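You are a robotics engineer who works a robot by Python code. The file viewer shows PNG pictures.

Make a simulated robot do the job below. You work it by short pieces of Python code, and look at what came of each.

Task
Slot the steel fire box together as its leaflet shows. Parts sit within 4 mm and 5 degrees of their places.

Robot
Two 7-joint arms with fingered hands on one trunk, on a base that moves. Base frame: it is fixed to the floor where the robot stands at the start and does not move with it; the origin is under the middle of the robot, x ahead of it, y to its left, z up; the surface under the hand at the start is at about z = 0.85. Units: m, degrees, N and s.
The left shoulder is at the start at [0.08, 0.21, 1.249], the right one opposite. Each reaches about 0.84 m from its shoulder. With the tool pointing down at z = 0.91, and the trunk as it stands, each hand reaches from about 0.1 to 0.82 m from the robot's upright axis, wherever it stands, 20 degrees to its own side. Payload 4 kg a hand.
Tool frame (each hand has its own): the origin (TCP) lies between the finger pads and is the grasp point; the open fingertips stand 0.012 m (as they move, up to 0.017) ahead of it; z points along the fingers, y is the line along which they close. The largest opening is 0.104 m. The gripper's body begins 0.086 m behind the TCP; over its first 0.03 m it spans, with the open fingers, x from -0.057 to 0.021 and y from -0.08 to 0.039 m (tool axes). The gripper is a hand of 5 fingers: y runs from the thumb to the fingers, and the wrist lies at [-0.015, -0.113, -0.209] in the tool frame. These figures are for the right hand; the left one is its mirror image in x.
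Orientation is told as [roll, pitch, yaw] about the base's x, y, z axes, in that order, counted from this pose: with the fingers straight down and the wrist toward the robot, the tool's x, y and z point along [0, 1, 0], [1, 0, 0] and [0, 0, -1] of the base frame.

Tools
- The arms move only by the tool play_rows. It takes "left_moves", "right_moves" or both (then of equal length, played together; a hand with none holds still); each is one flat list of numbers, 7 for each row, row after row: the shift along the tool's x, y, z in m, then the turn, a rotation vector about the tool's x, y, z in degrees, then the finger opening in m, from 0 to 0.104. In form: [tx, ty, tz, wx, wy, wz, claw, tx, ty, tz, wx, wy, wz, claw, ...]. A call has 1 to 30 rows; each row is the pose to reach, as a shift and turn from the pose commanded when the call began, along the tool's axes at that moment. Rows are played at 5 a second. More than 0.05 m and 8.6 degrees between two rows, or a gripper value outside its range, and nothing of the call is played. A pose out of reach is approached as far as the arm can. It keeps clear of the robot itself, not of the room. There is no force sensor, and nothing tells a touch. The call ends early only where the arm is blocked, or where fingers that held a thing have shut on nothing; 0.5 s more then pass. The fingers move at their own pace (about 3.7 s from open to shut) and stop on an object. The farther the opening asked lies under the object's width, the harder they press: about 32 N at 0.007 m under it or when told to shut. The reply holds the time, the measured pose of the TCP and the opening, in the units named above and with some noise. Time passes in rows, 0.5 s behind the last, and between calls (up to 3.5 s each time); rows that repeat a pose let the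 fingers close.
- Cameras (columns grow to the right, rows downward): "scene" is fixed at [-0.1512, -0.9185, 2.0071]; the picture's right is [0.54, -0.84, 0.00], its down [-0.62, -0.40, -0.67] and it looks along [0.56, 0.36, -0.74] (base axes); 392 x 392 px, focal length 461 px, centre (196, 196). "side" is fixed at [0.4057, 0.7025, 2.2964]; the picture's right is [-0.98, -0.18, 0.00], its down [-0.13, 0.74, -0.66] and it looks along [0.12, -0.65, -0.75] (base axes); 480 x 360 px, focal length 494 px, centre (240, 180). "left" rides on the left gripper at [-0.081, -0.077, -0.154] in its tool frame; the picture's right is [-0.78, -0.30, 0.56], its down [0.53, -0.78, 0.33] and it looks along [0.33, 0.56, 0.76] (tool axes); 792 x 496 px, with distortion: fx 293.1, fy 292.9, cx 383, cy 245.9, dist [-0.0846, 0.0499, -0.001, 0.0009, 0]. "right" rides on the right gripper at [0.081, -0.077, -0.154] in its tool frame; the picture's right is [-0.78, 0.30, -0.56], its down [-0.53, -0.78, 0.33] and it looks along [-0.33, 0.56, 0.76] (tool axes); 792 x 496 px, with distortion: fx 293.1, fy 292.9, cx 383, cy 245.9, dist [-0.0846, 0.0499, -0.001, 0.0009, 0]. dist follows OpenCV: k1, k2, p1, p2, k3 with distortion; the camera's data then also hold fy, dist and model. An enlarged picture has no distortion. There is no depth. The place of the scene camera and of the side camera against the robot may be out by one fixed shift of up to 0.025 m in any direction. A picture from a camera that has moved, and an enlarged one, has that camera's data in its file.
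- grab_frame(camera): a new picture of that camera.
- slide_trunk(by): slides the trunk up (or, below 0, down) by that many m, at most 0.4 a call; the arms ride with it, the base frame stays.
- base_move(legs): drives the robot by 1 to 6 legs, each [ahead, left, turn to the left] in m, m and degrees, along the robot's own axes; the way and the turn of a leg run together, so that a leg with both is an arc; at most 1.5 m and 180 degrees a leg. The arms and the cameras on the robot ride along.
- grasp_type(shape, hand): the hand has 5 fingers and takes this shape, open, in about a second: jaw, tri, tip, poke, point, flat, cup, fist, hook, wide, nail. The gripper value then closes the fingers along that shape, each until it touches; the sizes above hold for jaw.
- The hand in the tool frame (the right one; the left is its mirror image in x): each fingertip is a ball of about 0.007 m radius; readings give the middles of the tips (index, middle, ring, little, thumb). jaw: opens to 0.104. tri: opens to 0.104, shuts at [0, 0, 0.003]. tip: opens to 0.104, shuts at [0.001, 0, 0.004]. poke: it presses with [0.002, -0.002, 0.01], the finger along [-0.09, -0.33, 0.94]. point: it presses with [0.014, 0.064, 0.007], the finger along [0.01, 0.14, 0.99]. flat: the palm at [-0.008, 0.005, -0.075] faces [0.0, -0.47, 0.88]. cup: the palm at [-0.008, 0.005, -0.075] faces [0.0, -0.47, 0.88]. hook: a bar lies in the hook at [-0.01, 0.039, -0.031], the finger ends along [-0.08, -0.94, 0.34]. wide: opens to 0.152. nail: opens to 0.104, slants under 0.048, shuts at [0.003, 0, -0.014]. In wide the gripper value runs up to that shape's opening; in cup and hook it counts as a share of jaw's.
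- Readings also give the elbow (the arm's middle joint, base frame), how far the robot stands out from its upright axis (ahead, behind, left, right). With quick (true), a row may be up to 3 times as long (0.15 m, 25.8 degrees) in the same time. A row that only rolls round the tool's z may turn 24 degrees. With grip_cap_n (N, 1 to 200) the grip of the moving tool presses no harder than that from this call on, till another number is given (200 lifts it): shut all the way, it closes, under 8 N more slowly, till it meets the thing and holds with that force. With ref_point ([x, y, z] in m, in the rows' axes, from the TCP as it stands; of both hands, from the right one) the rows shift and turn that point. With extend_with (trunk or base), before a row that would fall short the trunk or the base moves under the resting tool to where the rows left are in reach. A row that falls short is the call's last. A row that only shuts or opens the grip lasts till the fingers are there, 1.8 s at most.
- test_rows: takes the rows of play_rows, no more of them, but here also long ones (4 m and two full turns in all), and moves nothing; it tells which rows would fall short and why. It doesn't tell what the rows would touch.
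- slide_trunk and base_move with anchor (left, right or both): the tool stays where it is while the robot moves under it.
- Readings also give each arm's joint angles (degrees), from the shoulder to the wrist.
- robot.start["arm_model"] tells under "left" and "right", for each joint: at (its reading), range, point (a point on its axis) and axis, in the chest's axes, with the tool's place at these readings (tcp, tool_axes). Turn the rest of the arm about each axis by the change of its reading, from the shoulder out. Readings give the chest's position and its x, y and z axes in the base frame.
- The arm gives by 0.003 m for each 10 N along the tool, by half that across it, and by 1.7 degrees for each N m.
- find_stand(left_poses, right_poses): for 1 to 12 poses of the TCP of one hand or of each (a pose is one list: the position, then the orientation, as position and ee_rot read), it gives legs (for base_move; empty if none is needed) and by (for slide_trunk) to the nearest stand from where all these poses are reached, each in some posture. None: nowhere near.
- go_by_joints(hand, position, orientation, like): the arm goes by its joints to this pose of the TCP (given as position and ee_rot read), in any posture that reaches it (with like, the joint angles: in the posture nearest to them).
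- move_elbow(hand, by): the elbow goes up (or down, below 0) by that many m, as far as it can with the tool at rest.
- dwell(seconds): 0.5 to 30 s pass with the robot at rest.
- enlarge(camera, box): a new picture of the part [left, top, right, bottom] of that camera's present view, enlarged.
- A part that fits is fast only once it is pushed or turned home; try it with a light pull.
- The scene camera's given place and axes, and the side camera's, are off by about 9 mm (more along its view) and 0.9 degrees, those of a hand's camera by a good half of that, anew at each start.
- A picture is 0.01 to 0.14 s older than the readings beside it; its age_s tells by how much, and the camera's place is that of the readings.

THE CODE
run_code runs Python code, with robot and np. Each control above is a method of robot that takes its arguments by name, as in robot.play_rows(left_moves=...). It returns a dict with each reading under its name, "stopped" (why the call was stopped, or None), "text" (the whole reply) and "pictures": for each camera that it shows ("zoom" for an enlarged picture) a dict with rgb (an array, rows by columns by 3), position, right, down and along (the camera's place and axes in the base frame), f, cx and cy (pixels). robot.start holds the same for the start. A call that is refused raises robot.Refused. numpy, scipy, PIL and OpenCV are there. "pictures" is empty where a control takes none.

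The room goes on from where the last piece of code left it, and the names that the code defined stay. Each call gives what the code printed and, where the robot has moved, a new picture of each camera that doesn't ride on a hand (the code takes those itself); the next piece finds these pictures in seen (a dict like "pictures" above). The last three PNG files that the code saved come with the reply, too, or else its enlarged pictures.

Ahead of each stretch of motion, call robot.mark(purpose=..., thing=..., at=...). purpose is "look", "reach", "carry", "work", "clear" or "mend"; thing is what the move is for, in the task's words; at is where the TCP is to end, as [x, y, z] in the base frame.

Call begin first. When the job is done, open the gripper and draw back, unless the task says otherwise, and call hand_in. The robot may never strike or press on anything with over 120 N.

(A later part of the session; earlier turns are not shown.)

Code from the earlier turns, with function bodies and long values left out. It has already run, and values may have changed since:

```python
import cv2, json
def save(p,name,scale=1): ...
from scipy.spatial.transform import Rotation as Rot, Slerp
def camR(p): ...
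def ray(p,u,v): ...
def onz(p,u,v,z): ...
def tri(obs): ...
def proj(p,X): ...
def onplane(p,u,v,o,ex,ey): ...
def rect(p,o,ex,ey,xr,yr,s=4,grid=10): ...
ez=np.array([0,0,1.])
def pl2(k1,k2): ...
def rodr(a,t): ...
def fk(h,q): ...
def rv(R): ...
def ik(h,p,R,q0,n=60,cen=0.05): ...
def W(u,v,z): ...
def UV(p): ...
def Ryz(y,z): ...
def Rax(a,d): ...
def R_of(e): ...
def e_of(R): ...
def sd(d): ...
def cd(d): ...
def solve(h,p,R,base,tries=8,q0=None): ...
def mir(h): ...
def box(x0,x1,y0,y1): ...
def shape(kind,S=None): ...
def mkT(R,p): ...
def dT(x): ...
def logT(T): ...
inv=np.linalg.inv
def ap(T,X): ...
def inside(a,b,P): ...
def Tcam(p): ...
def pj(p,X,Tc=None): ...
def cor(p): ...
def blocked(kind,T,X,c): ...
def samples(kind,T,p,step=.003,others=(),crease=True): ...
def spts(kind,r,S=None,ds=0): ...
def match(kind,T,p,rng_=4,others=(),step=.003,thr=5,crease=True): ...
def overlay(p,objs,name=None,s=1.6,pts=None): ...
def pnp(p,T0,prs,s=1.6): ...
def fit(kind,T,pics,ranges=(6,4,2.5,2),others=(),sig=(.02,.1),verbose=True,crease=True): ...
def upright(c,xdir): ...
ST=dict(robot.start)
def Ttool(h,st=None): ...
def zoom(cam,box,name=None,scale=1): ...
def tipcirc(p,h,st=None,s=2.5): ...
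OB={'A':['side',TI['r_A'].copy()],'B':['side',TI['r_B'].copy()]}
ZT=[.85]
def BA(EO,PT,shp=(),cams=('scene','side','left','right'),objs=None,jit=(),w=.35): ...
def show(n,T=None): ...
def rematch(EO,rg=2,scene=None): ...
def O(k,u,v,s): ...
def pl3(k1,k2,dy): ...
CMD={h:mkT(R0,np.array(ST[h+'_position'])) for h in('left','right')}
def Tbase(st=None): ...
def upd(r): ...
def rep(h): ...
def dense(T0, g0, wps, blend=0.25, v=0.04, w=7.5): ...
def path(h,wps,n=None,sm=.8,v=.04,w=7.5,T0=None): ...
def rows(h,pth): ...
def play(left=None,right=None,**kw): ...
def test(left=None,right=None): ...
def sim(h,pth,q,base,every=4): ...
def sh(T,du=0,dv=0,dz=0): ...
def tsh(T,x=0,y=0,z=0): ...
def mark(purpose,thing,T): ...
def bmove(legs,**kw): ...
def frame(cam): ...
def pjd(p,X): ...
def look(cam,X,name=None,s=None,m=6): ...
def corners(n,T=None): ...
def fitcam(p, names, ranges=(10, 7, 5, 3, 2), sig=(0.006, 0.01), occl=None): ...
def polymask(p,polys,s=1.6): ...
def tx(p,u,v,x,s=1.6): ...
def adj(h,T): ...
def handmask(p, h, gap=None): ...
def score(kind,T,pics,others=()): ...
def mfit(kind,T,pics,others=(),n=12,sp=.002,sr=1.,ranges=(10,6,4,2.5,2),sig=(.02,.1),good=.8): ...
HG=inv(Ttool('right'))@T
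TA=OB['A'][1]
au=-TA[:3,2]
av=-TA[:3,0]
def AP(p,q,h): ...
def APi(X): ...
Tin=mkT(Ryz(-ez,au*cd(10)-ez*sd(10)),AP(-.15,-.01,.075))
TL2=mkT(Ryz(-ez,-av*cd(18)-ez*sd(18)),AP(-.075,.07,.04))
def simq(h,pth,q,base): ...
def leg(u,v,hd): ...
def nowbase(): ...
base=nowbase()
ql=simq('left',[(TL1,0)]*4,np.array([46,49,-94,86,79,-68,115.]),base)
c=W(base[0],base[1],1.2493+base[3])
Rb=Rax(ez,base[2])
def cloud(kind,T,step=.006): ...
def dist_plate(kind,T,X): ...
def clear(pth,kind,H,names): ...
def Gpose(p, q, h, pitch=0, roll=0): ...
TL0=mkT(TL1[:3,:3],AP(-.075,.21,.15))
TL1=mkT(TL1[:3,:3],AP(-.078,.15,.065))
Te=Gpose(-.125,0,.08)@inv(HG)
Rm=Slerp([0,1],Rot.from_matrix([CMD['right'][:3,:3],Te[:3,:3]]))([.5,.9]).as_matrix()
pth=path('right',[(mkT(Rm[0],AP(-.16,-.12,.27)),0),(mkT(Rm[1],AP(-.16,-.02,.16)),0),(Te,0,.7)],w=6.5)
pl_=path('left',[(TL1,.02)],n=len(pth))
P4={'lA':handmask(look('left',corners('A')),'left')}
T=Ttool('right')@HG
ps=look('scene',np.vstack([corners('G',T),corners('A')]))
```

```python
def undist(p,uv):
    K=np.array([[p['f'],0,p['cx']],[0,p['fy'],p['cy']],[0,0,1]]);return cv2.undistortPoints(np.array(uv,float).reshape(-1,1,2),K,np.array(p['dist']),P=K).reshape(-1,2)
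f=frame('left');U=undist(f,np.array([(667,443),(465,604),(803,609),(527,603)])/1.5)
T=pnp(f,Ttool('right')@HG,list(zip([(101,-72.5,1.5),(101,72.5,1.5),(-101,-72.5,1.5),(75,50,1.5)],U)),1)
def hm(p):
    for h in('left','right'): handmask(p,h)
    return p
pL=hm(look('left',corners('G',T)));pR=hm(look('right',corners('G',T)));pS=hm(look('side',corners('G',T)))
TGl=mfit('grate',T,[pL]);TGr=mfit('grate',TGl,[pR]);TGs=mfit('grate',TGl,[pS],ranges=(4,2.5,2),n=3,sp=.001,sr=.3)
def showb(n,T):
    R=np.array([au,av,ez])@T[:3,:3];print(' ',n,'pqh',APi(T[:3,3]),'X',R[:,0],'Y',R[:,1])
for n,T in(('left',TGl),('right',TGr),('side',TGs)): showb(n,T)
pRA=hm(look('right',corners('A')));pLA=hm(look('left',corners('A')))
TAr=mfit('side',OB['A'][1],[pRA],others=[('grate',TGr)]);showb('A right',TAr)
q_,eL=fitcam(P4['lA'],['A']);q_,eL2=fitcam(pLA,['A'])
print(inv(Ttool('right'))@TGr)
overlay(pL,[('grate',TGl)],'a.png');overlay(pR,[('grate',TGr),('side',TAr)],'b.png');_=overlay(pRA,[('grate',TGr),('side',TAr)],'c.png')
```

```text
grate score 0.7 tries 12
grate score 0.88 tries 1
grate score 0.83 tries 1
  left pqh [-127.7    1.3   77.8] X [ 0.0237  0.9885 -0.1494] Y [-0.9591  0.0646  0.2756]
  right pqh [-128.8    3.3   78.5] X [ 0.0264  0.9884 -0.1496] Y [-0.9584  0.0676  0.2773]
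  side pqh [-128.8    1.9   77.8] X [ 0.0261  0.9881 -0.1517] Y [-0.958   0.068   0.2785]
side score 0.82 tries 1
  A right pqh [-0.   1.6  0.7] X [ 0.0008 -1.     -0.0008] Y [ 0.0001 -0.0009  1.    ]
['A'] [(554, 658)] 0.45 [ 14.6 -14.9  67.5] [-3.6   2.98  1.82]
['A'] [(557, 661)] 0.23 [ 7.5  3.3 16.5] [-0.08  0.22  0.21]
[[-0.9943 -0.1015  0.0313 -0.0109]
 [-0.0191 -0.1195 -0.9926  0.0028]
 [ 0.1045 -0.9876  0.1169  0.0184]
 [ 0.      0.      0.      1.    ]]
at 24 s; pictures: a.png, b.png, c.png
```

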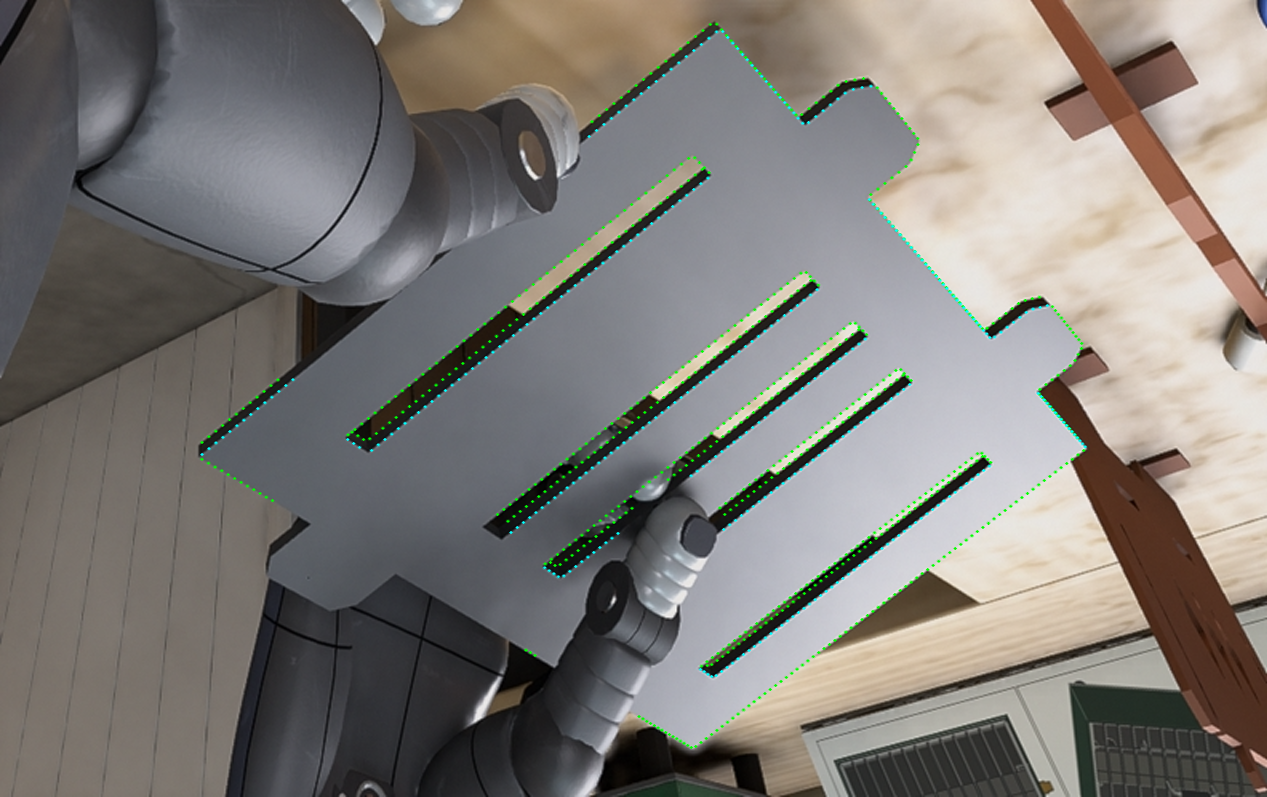

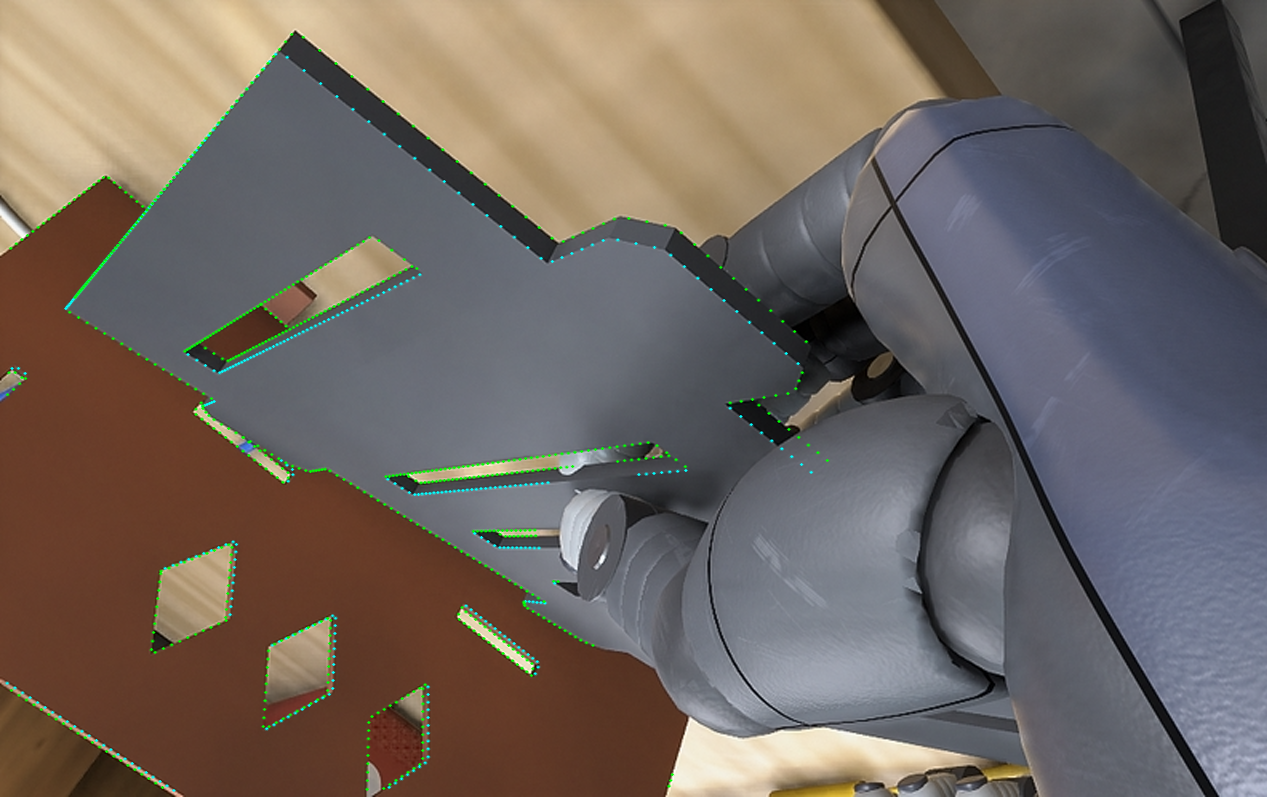

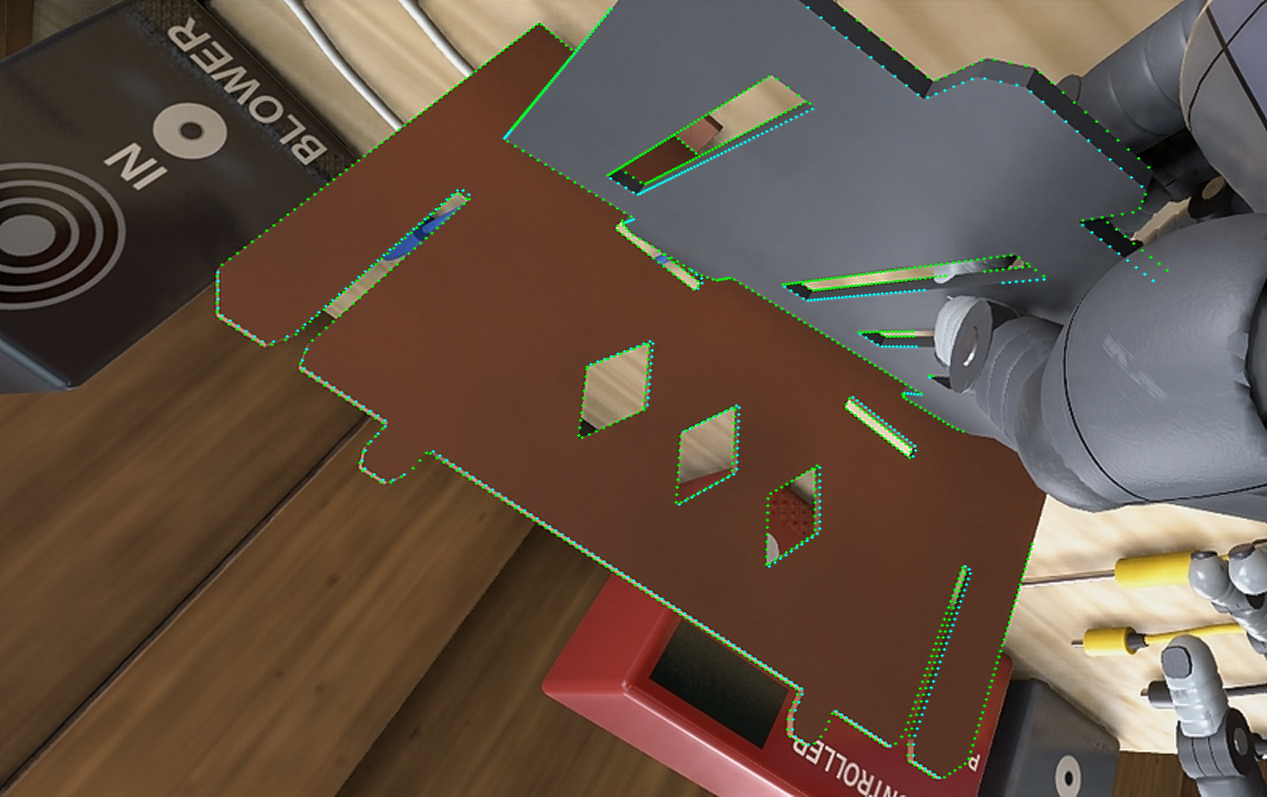

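```python
def Gins(d,pitch=9,dh=0,roll=0):
    T=Gpose(0,0,.0395+dh,pitch,roll);return tsh(T,y=.075+d)
def tabs(TG,TS,side=-1):
    # tab tips in the side plate's frame: x along, height, distance from its middle plane
    return (ap(inv(TS)@TG,np.array([[x,side*.09,0] for x in(.061,.039,-.039,-.061)]))*1000).round(2)
def measR(TG,TAx,show_=True):
    a=hm(look('right',corners('G',TG)));b=hm(look('right',corners('A',TAx)))
    TG=mfit('grate',TG,[a,b],others=[('side',TAx)],good=.78,n=8);TAx=mfit('side',TAx,[a,b],others=[('grate',TG)],good=.72,n=6,sp=.001,sr=.3,ranges=(6,4,2.5,2))
    E=TA@inv(TAx)@TG;showb('G rel A',E);showb('A',TAx);print(tabs(TG,TAx).T)
    if show_:
        overlay(b,[('grate',TG),('side',TAx)],'a.png')
        look('right',ap(TAx,np.array([[x,y,0] for x in(-.075,.075) for y in(.03,.05)])),'b.png')
        look('left',ap(TAx,np.array([[x,y,z] for x in(-.075,.075) for y in(.03,.05) for z in(-.02,.03)])),'c.png')
    return TG,TAx
HG=inv(Ttool('right'))@TGr
def stepR(Gn,TG,TAx): return TAx@inv(TA)@Gn@inv(TG)@CMD['right']
T1=stepR(Gins(.025),TGr,TAr);mark('carry','fire grate',T1)
r=play(right=path('right',[(T1,0)],v=.015,w=4))
TGr,TAr=measR(Ttool('right')@HG,TAr);print(np.degrees(logT(inv(HG)@inv(Ttool('right'))@TGr)[3:]));HG=inv(Ttool('right'))@TGr
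```

```text
right t 25.7 uvz [583.7  68.6 911.3] err mm [-2.3  2.5  1.2] deg(uvz) [0.03 0.04 0.01] gap 0.0042 q [35.0, 75.8, -136.8, 112.0, -0.9, -72.8, -60.9]
grate score 0.85 tries 4
side score 0.72 tries 6
  G rel A pqh [-97.9   1.5  54.4] X [ 0.0004  1.     -0.0007] Y [-0.9873  0.0005  0.1586]
  A pqh [1.8 1.1 0.3] X [ 0.0004 -1.      0.0002] Y [-0.0013  0.0001  1.    ]
[[-62.43 -40.43  37.57  59.57]
 [ 40.08  40.1   40.15  40.16]
 [  9.04   9.05   9.08   9.09]]
[ 0.2259 -0.0904 -0.1179]
at 26 s; pictures: scene, side, a.png, b.png, c.png
```

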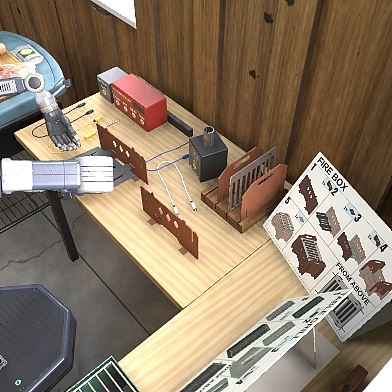

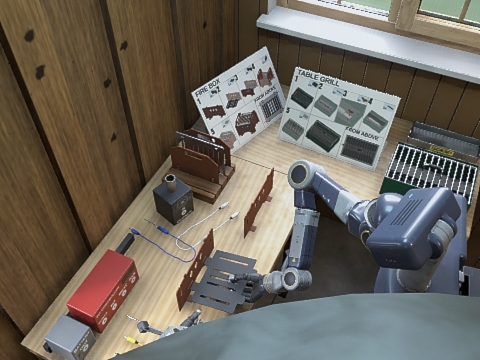

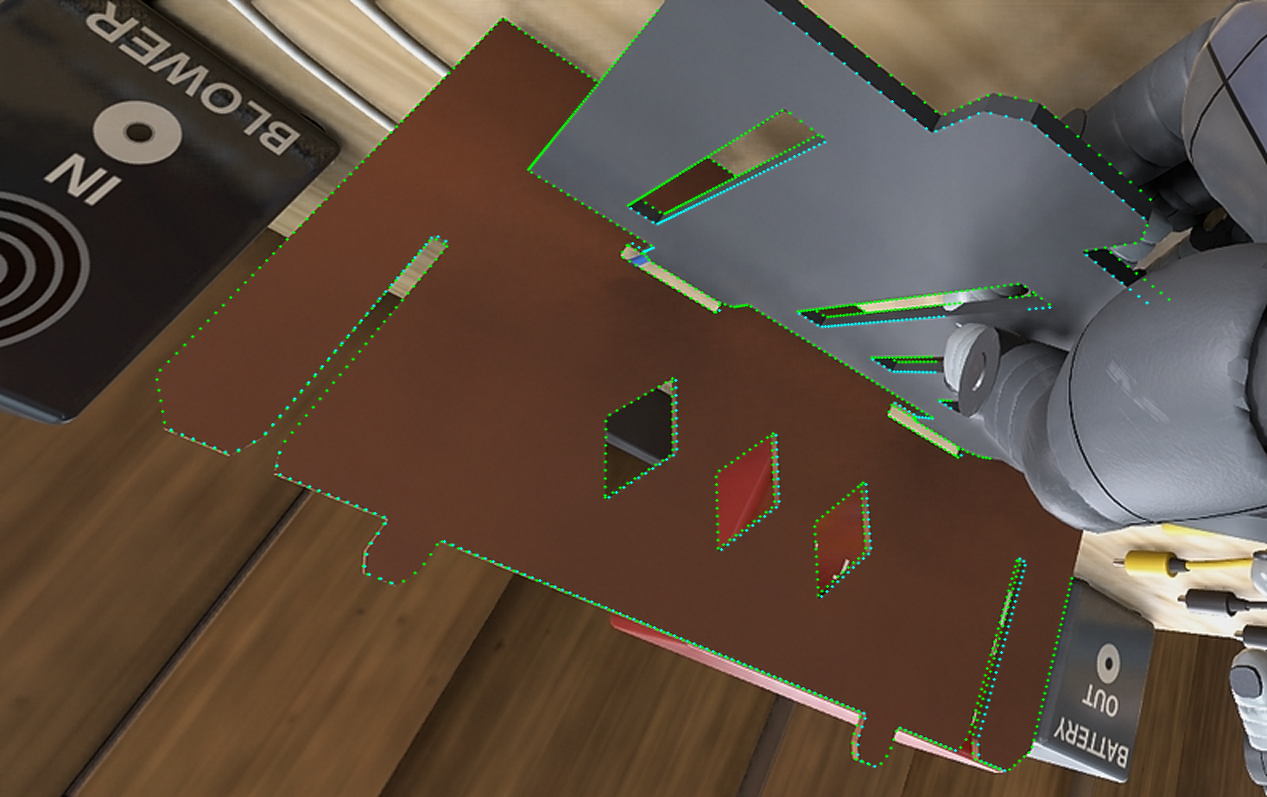

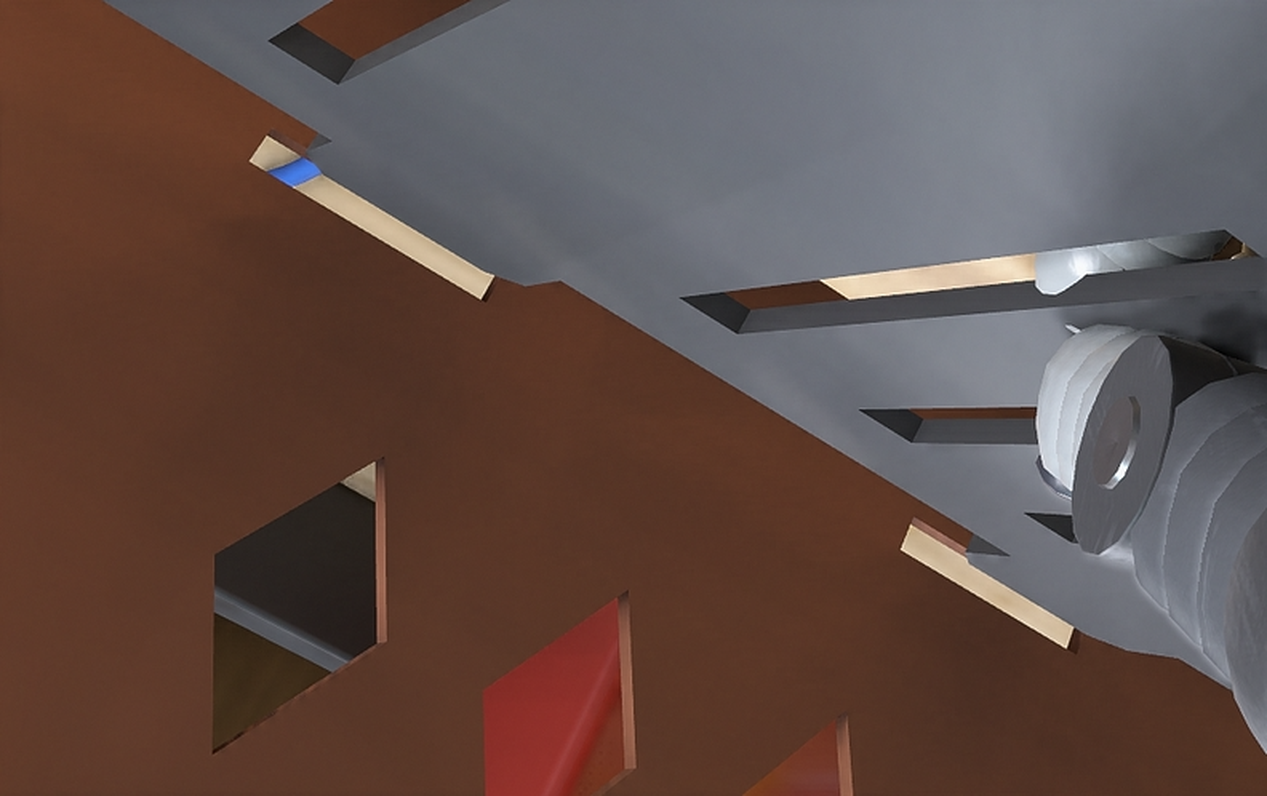

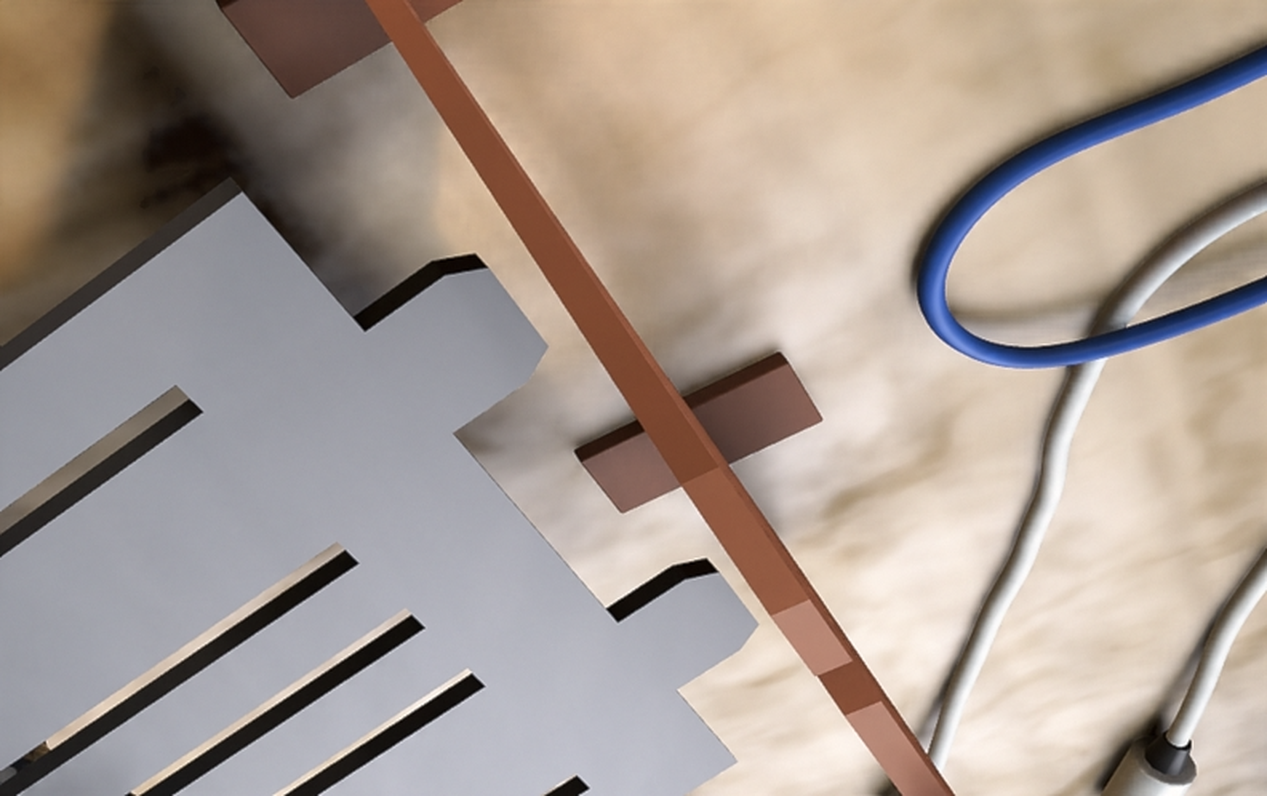

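```python
T1=stepR(Gins(.018),TGr,TAr);mark('carry','fire grate',T1)
r=play(right=path('right',[(T1,0)],n=3))
TGr,TAr=measR(Ttool('right')@HG,TAr);print(np.degrees(logT(inv(HG)@inv(Ttool('right'))@TGr)[3:]));HG=inv(Ttool('right'))@TGr
```

```text
right t 26.5 uvz [589.7  66.2 911.6] err mm [-2.5  1.3  2. ] deg(uvz) [-0.02  0.16 -0.12] gap 0.0042 q [35.2, 76.2, -136.5, 111.4, -0.6, -71.6, -61.1]
grate score 0.85 tries 1
side score 0.71 tries 6
  G rel A pqh [-92.8  -0.2  54.2] X [ 0.0011  1.     -0.0019] Y [-0.9872  0.0014  0.1596]
  A pqh [ 1.8  1.4 -0.2] X [ 0.0007 -1.      0.0011] Y [-0.0014  0.001   1.    ]
[[-60.67 -38.67  39.33  61.33]
 [ 39.68  39.72  39.87  39.91]
 [  3.92   3.95   4.03   4.06]]
[0.065  0.1244 0.0538]
at 27 s; pictures: scene, side, a.png, b.png, c.png
```

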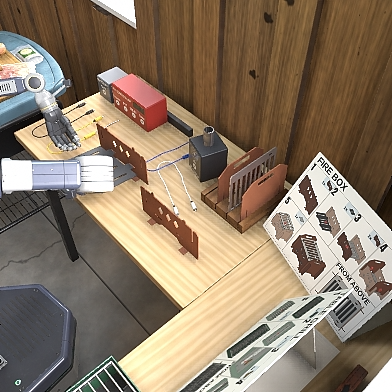

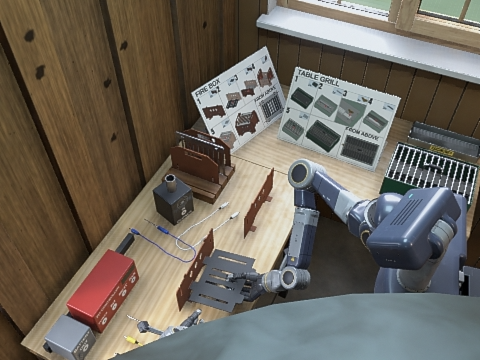

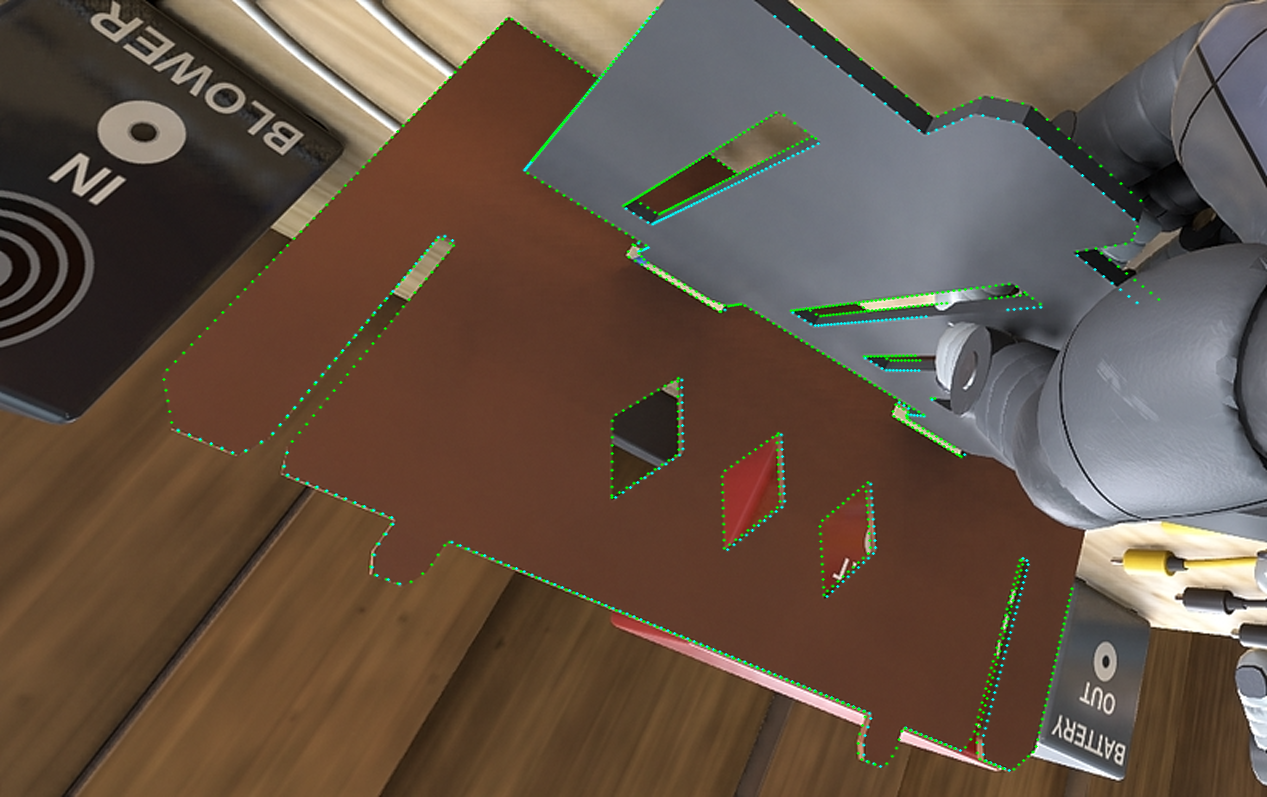

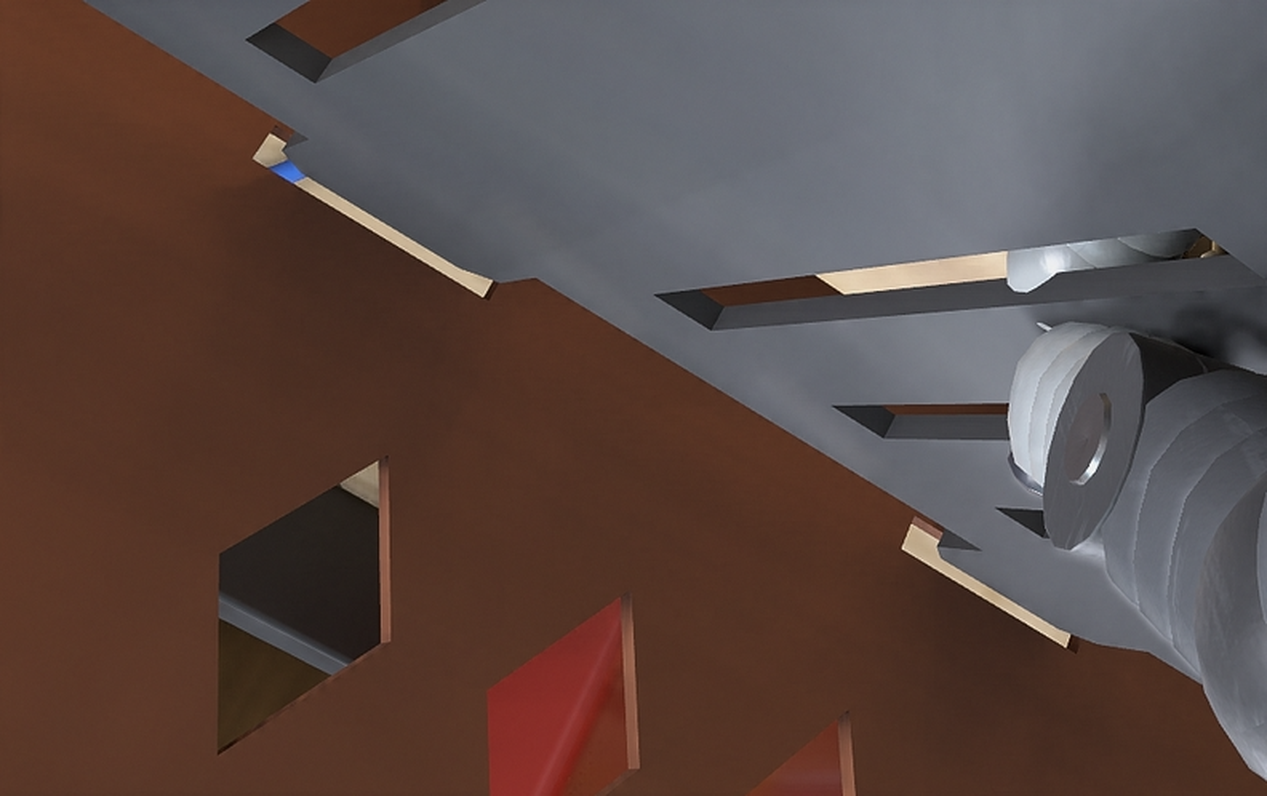

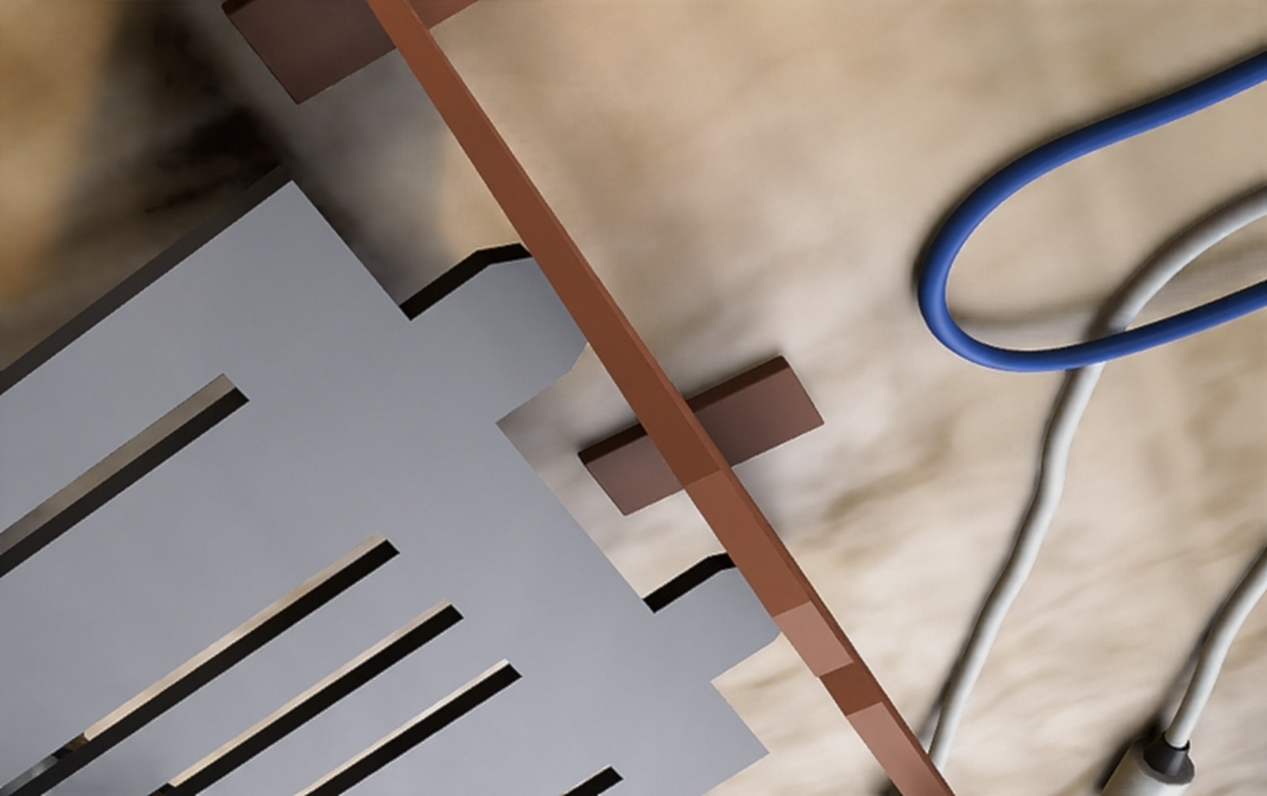

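```python
T1=stepR(Gins(.008),TGr,TAr);mark('work','fire grate',T1)
r=play(right=path('right',[(stepR(Gins(.017),TGr,TAr),0),(T1,0)],v=.004,sm=.5))
TGr,TAr=measR(Ttool('right')@HG,TAr);print(np.degrees(logT(inv(HG)@inv(Ttool('right'))@TGr)[3:]));HG=inv(Ttool('right'))@TGr
```

```text
right t 27.8 uvz [601.2  68.  908.9] err mm [-1.8  2.4  1. ] deg(uvz) [-0.15  0.34 -0.08] gap 0.0043 q [34.9, 76.7, -135.8, 109.5, 0.3, -69.6, -61.6]
grate score 0.85 tries 1
side score 0.73 tries 1
  G rel A pqh [-81.7   0.2  52.3] X [ 0.0057  1.     -0.0021] Y [-0.9867  0.006   0.1621]
  A pqh [1.  0.4 0.1] X [ 0.0012 -1.     -0.0009] Y [-0.0024 -0.001   1.    ]
[[-60.67 -38.67  39.32  61.32]
 [ 37.62  37.67  37.83  37.88]
 [ -7.42  -7.3   -6.86  -6.73]]
[ 0.0869 -0.1602 -0.3116]
at 28 s; pictures: scene, side, a.png, b.png, c.png
```

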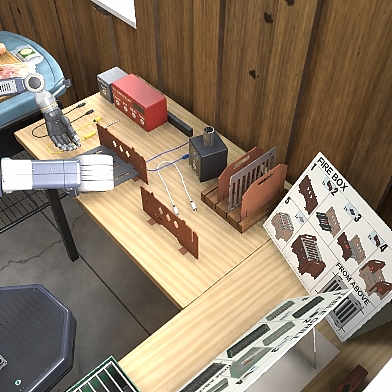

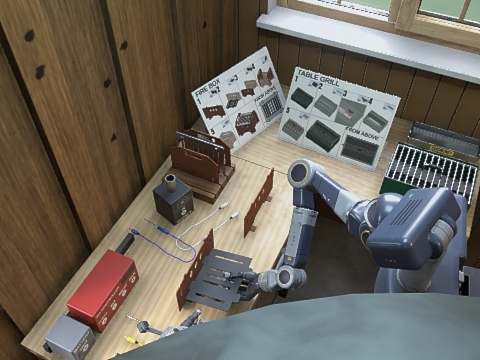

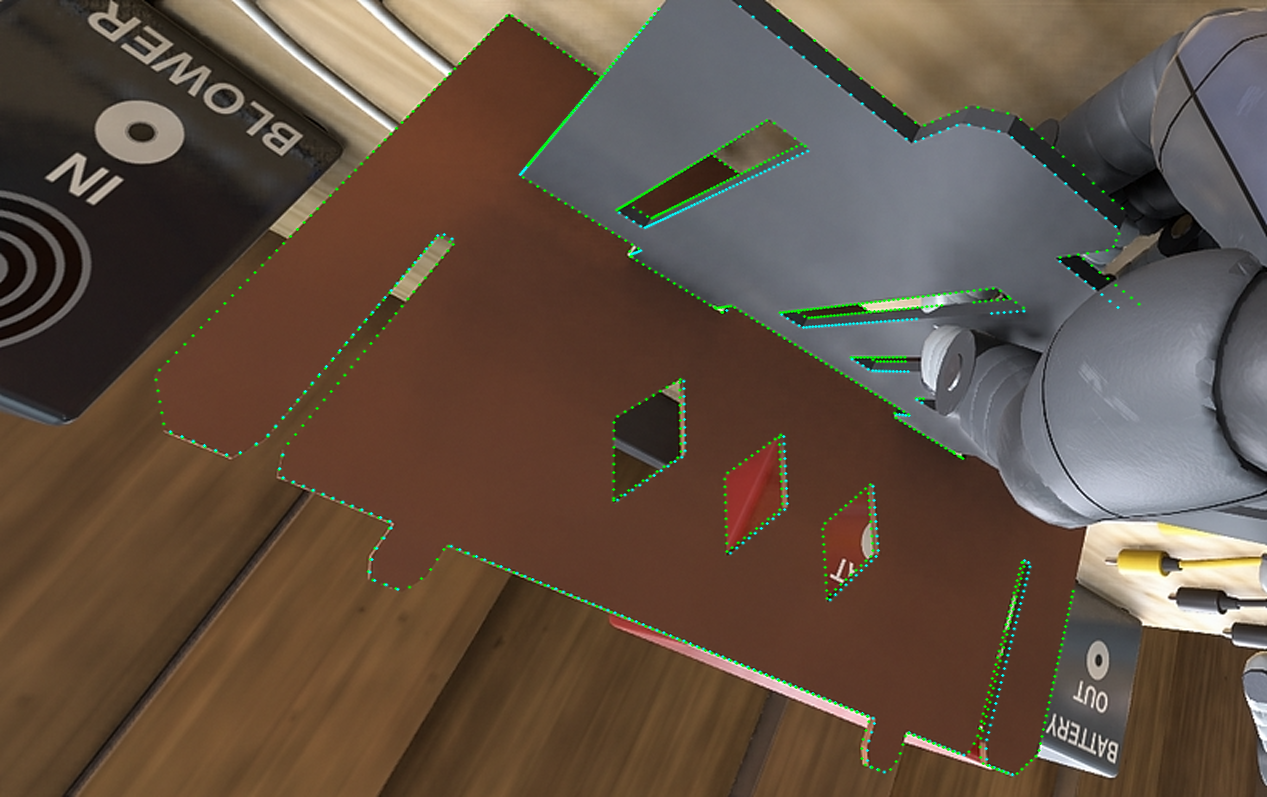

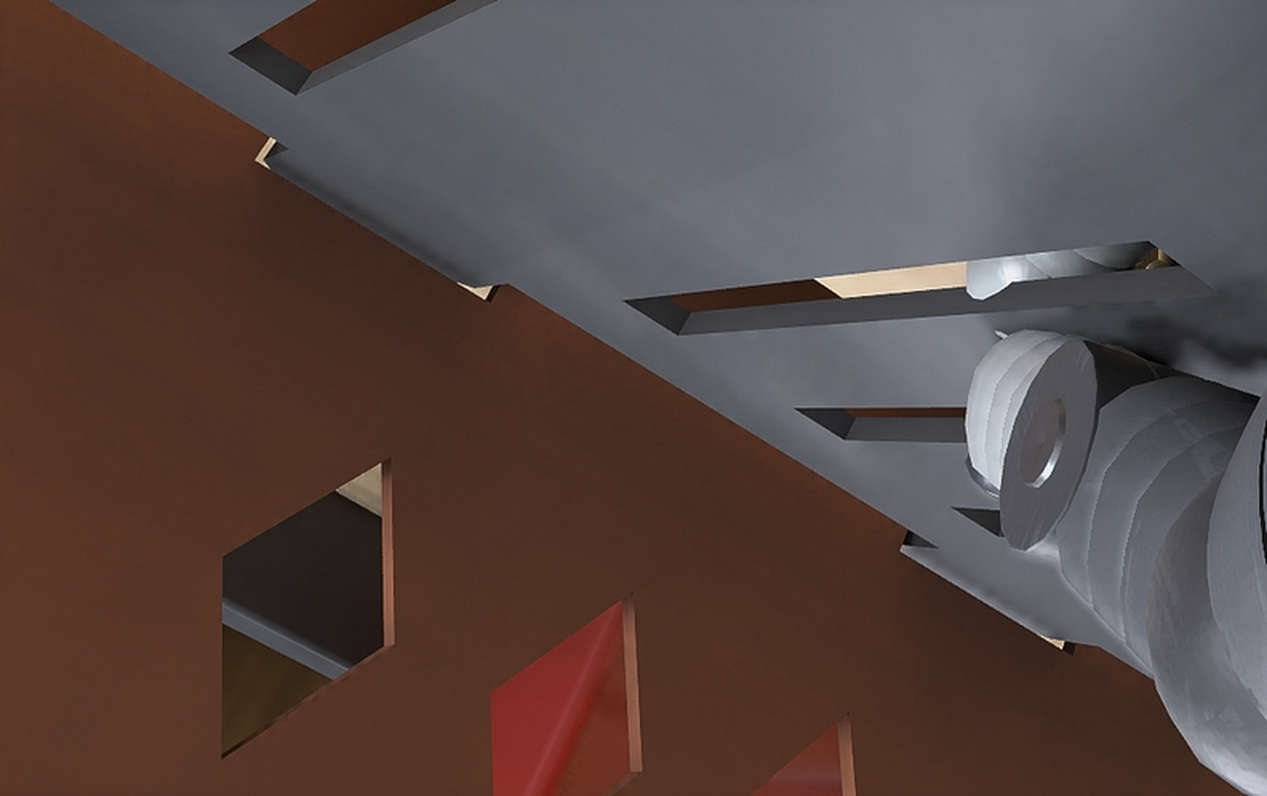

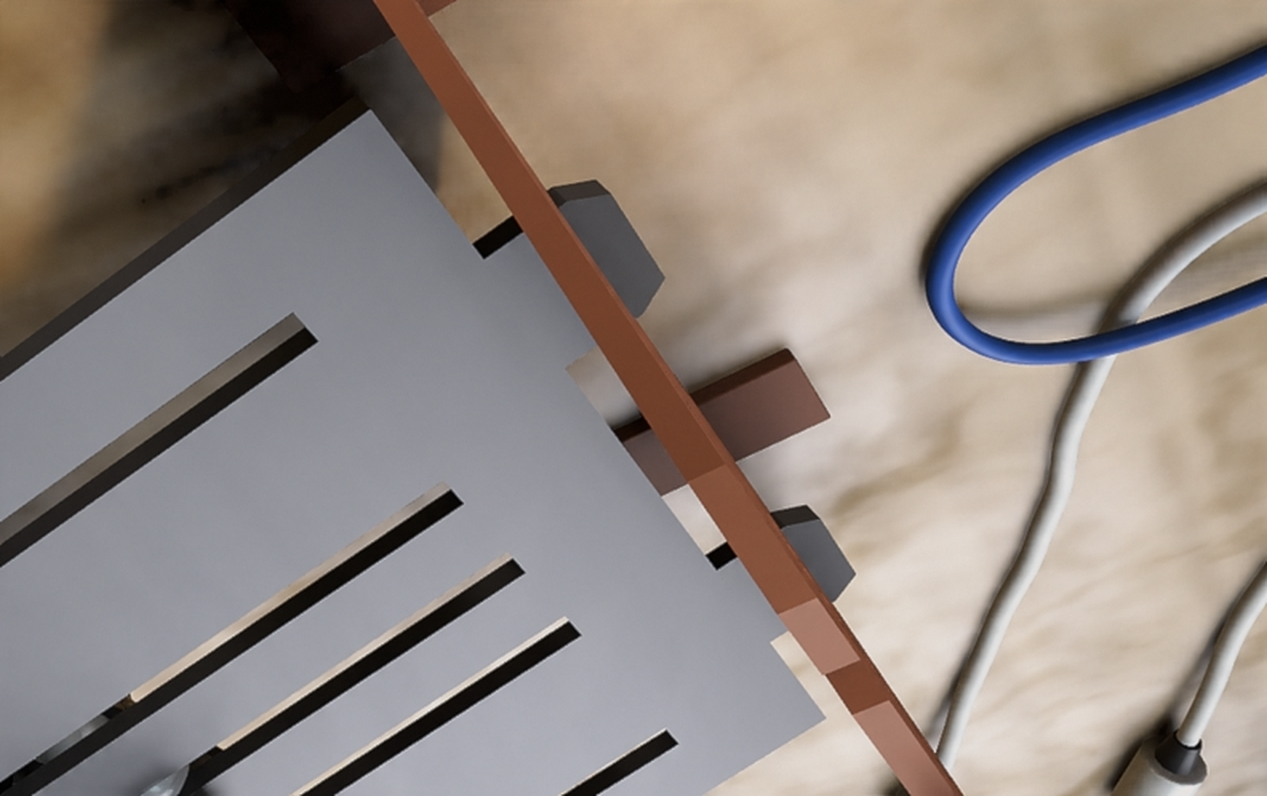

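```python
T1=stepR(Gins(-.0003),TGr,TAr);mark('work','fire grate',T1)
pL=hm(look('left',corners('G',TGr)));TGl=mfit('grate',TGr,[pL],others=[('side',TA)],good=.68,n=4);showb('left cam',TGl)
RL=Ryz(-ez,-av*cd(22)-ez*sd(22));c=ap(TGl,[.078,.006,0])+(T1[:3,3]-CMD['right'][:3,3])+ez*.0015;TL2=mkT(RL,c);print(APi(c))
pl_=path('left',[(adj('left',mkT(RL,c+av*.04)),.02),(adj('left',TL2),.02)],v=.015)
r=play(right=path('right',[(T1,0)],v=.003,sm=.5),left=pl_)
TGr,TAr=measR(Ttool('right')@HG,TAr,False);HG=inv(Ttool('right'))@TGr
Tl=Ttool('left');_=look('left',ap(Tl,np.array([[x,y,z] for x in(-.1,.06) for y in(-.03,.05) for z in(-.05,.05)])),'a.png')
_=look('side',corners('G',TGr),'b.png',m=15);save(frame('right'),'c.png',1.5)
```

```text
grate score 0.62 tries 4
  left cam pqh [-80.6   0.   52.2] X [ 0.0029  1.     -0.0004] Y [-0.9871  0.0029  0.1597]
[-78.3  77.8  53.3]
left t 29.7 uvz [616.6 157.7 905.9] err mm [-0.2  0.1 -0.5] deg(uvz) [0.1  0.04 0.1 ] gap 0.0198 q [17.0, 58.8, -75.3, 63.9, 81.5, -69.4, 122.9]
right t 29.7 uvz [609.5  67.3 908.8] err mm [-1.6  1.5  2.2] deg(uvz) [ 0.05  0.17 -0.1 ] gap 0.0043 q [35.3, 77.3, -135.6, 108.5, 0.0, -67.8, -61.6]
grate score 0.8 tries 1
side score 0.72 tries 4
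  G rel A pqh [-73.5  -1.2  51.5] X [ 0.0007  1.     -0.0028] Y [-0.9858  0.0012  0.1678]
  A pqh [-0.3  1.4 -0.5] X [ 0.0013 -1.     -0.0016] Y [-0.0013 -0.0017  1.    ]
[[-59.7  -37.7   40.3   62.3 ]
 [ 36.27  36.33  36.55  36.61]
 [-15.29 -15.27 -15.22 -15.2 ]]
at 30 s; pictures: scene, side, a.png, b.png, c.png
```

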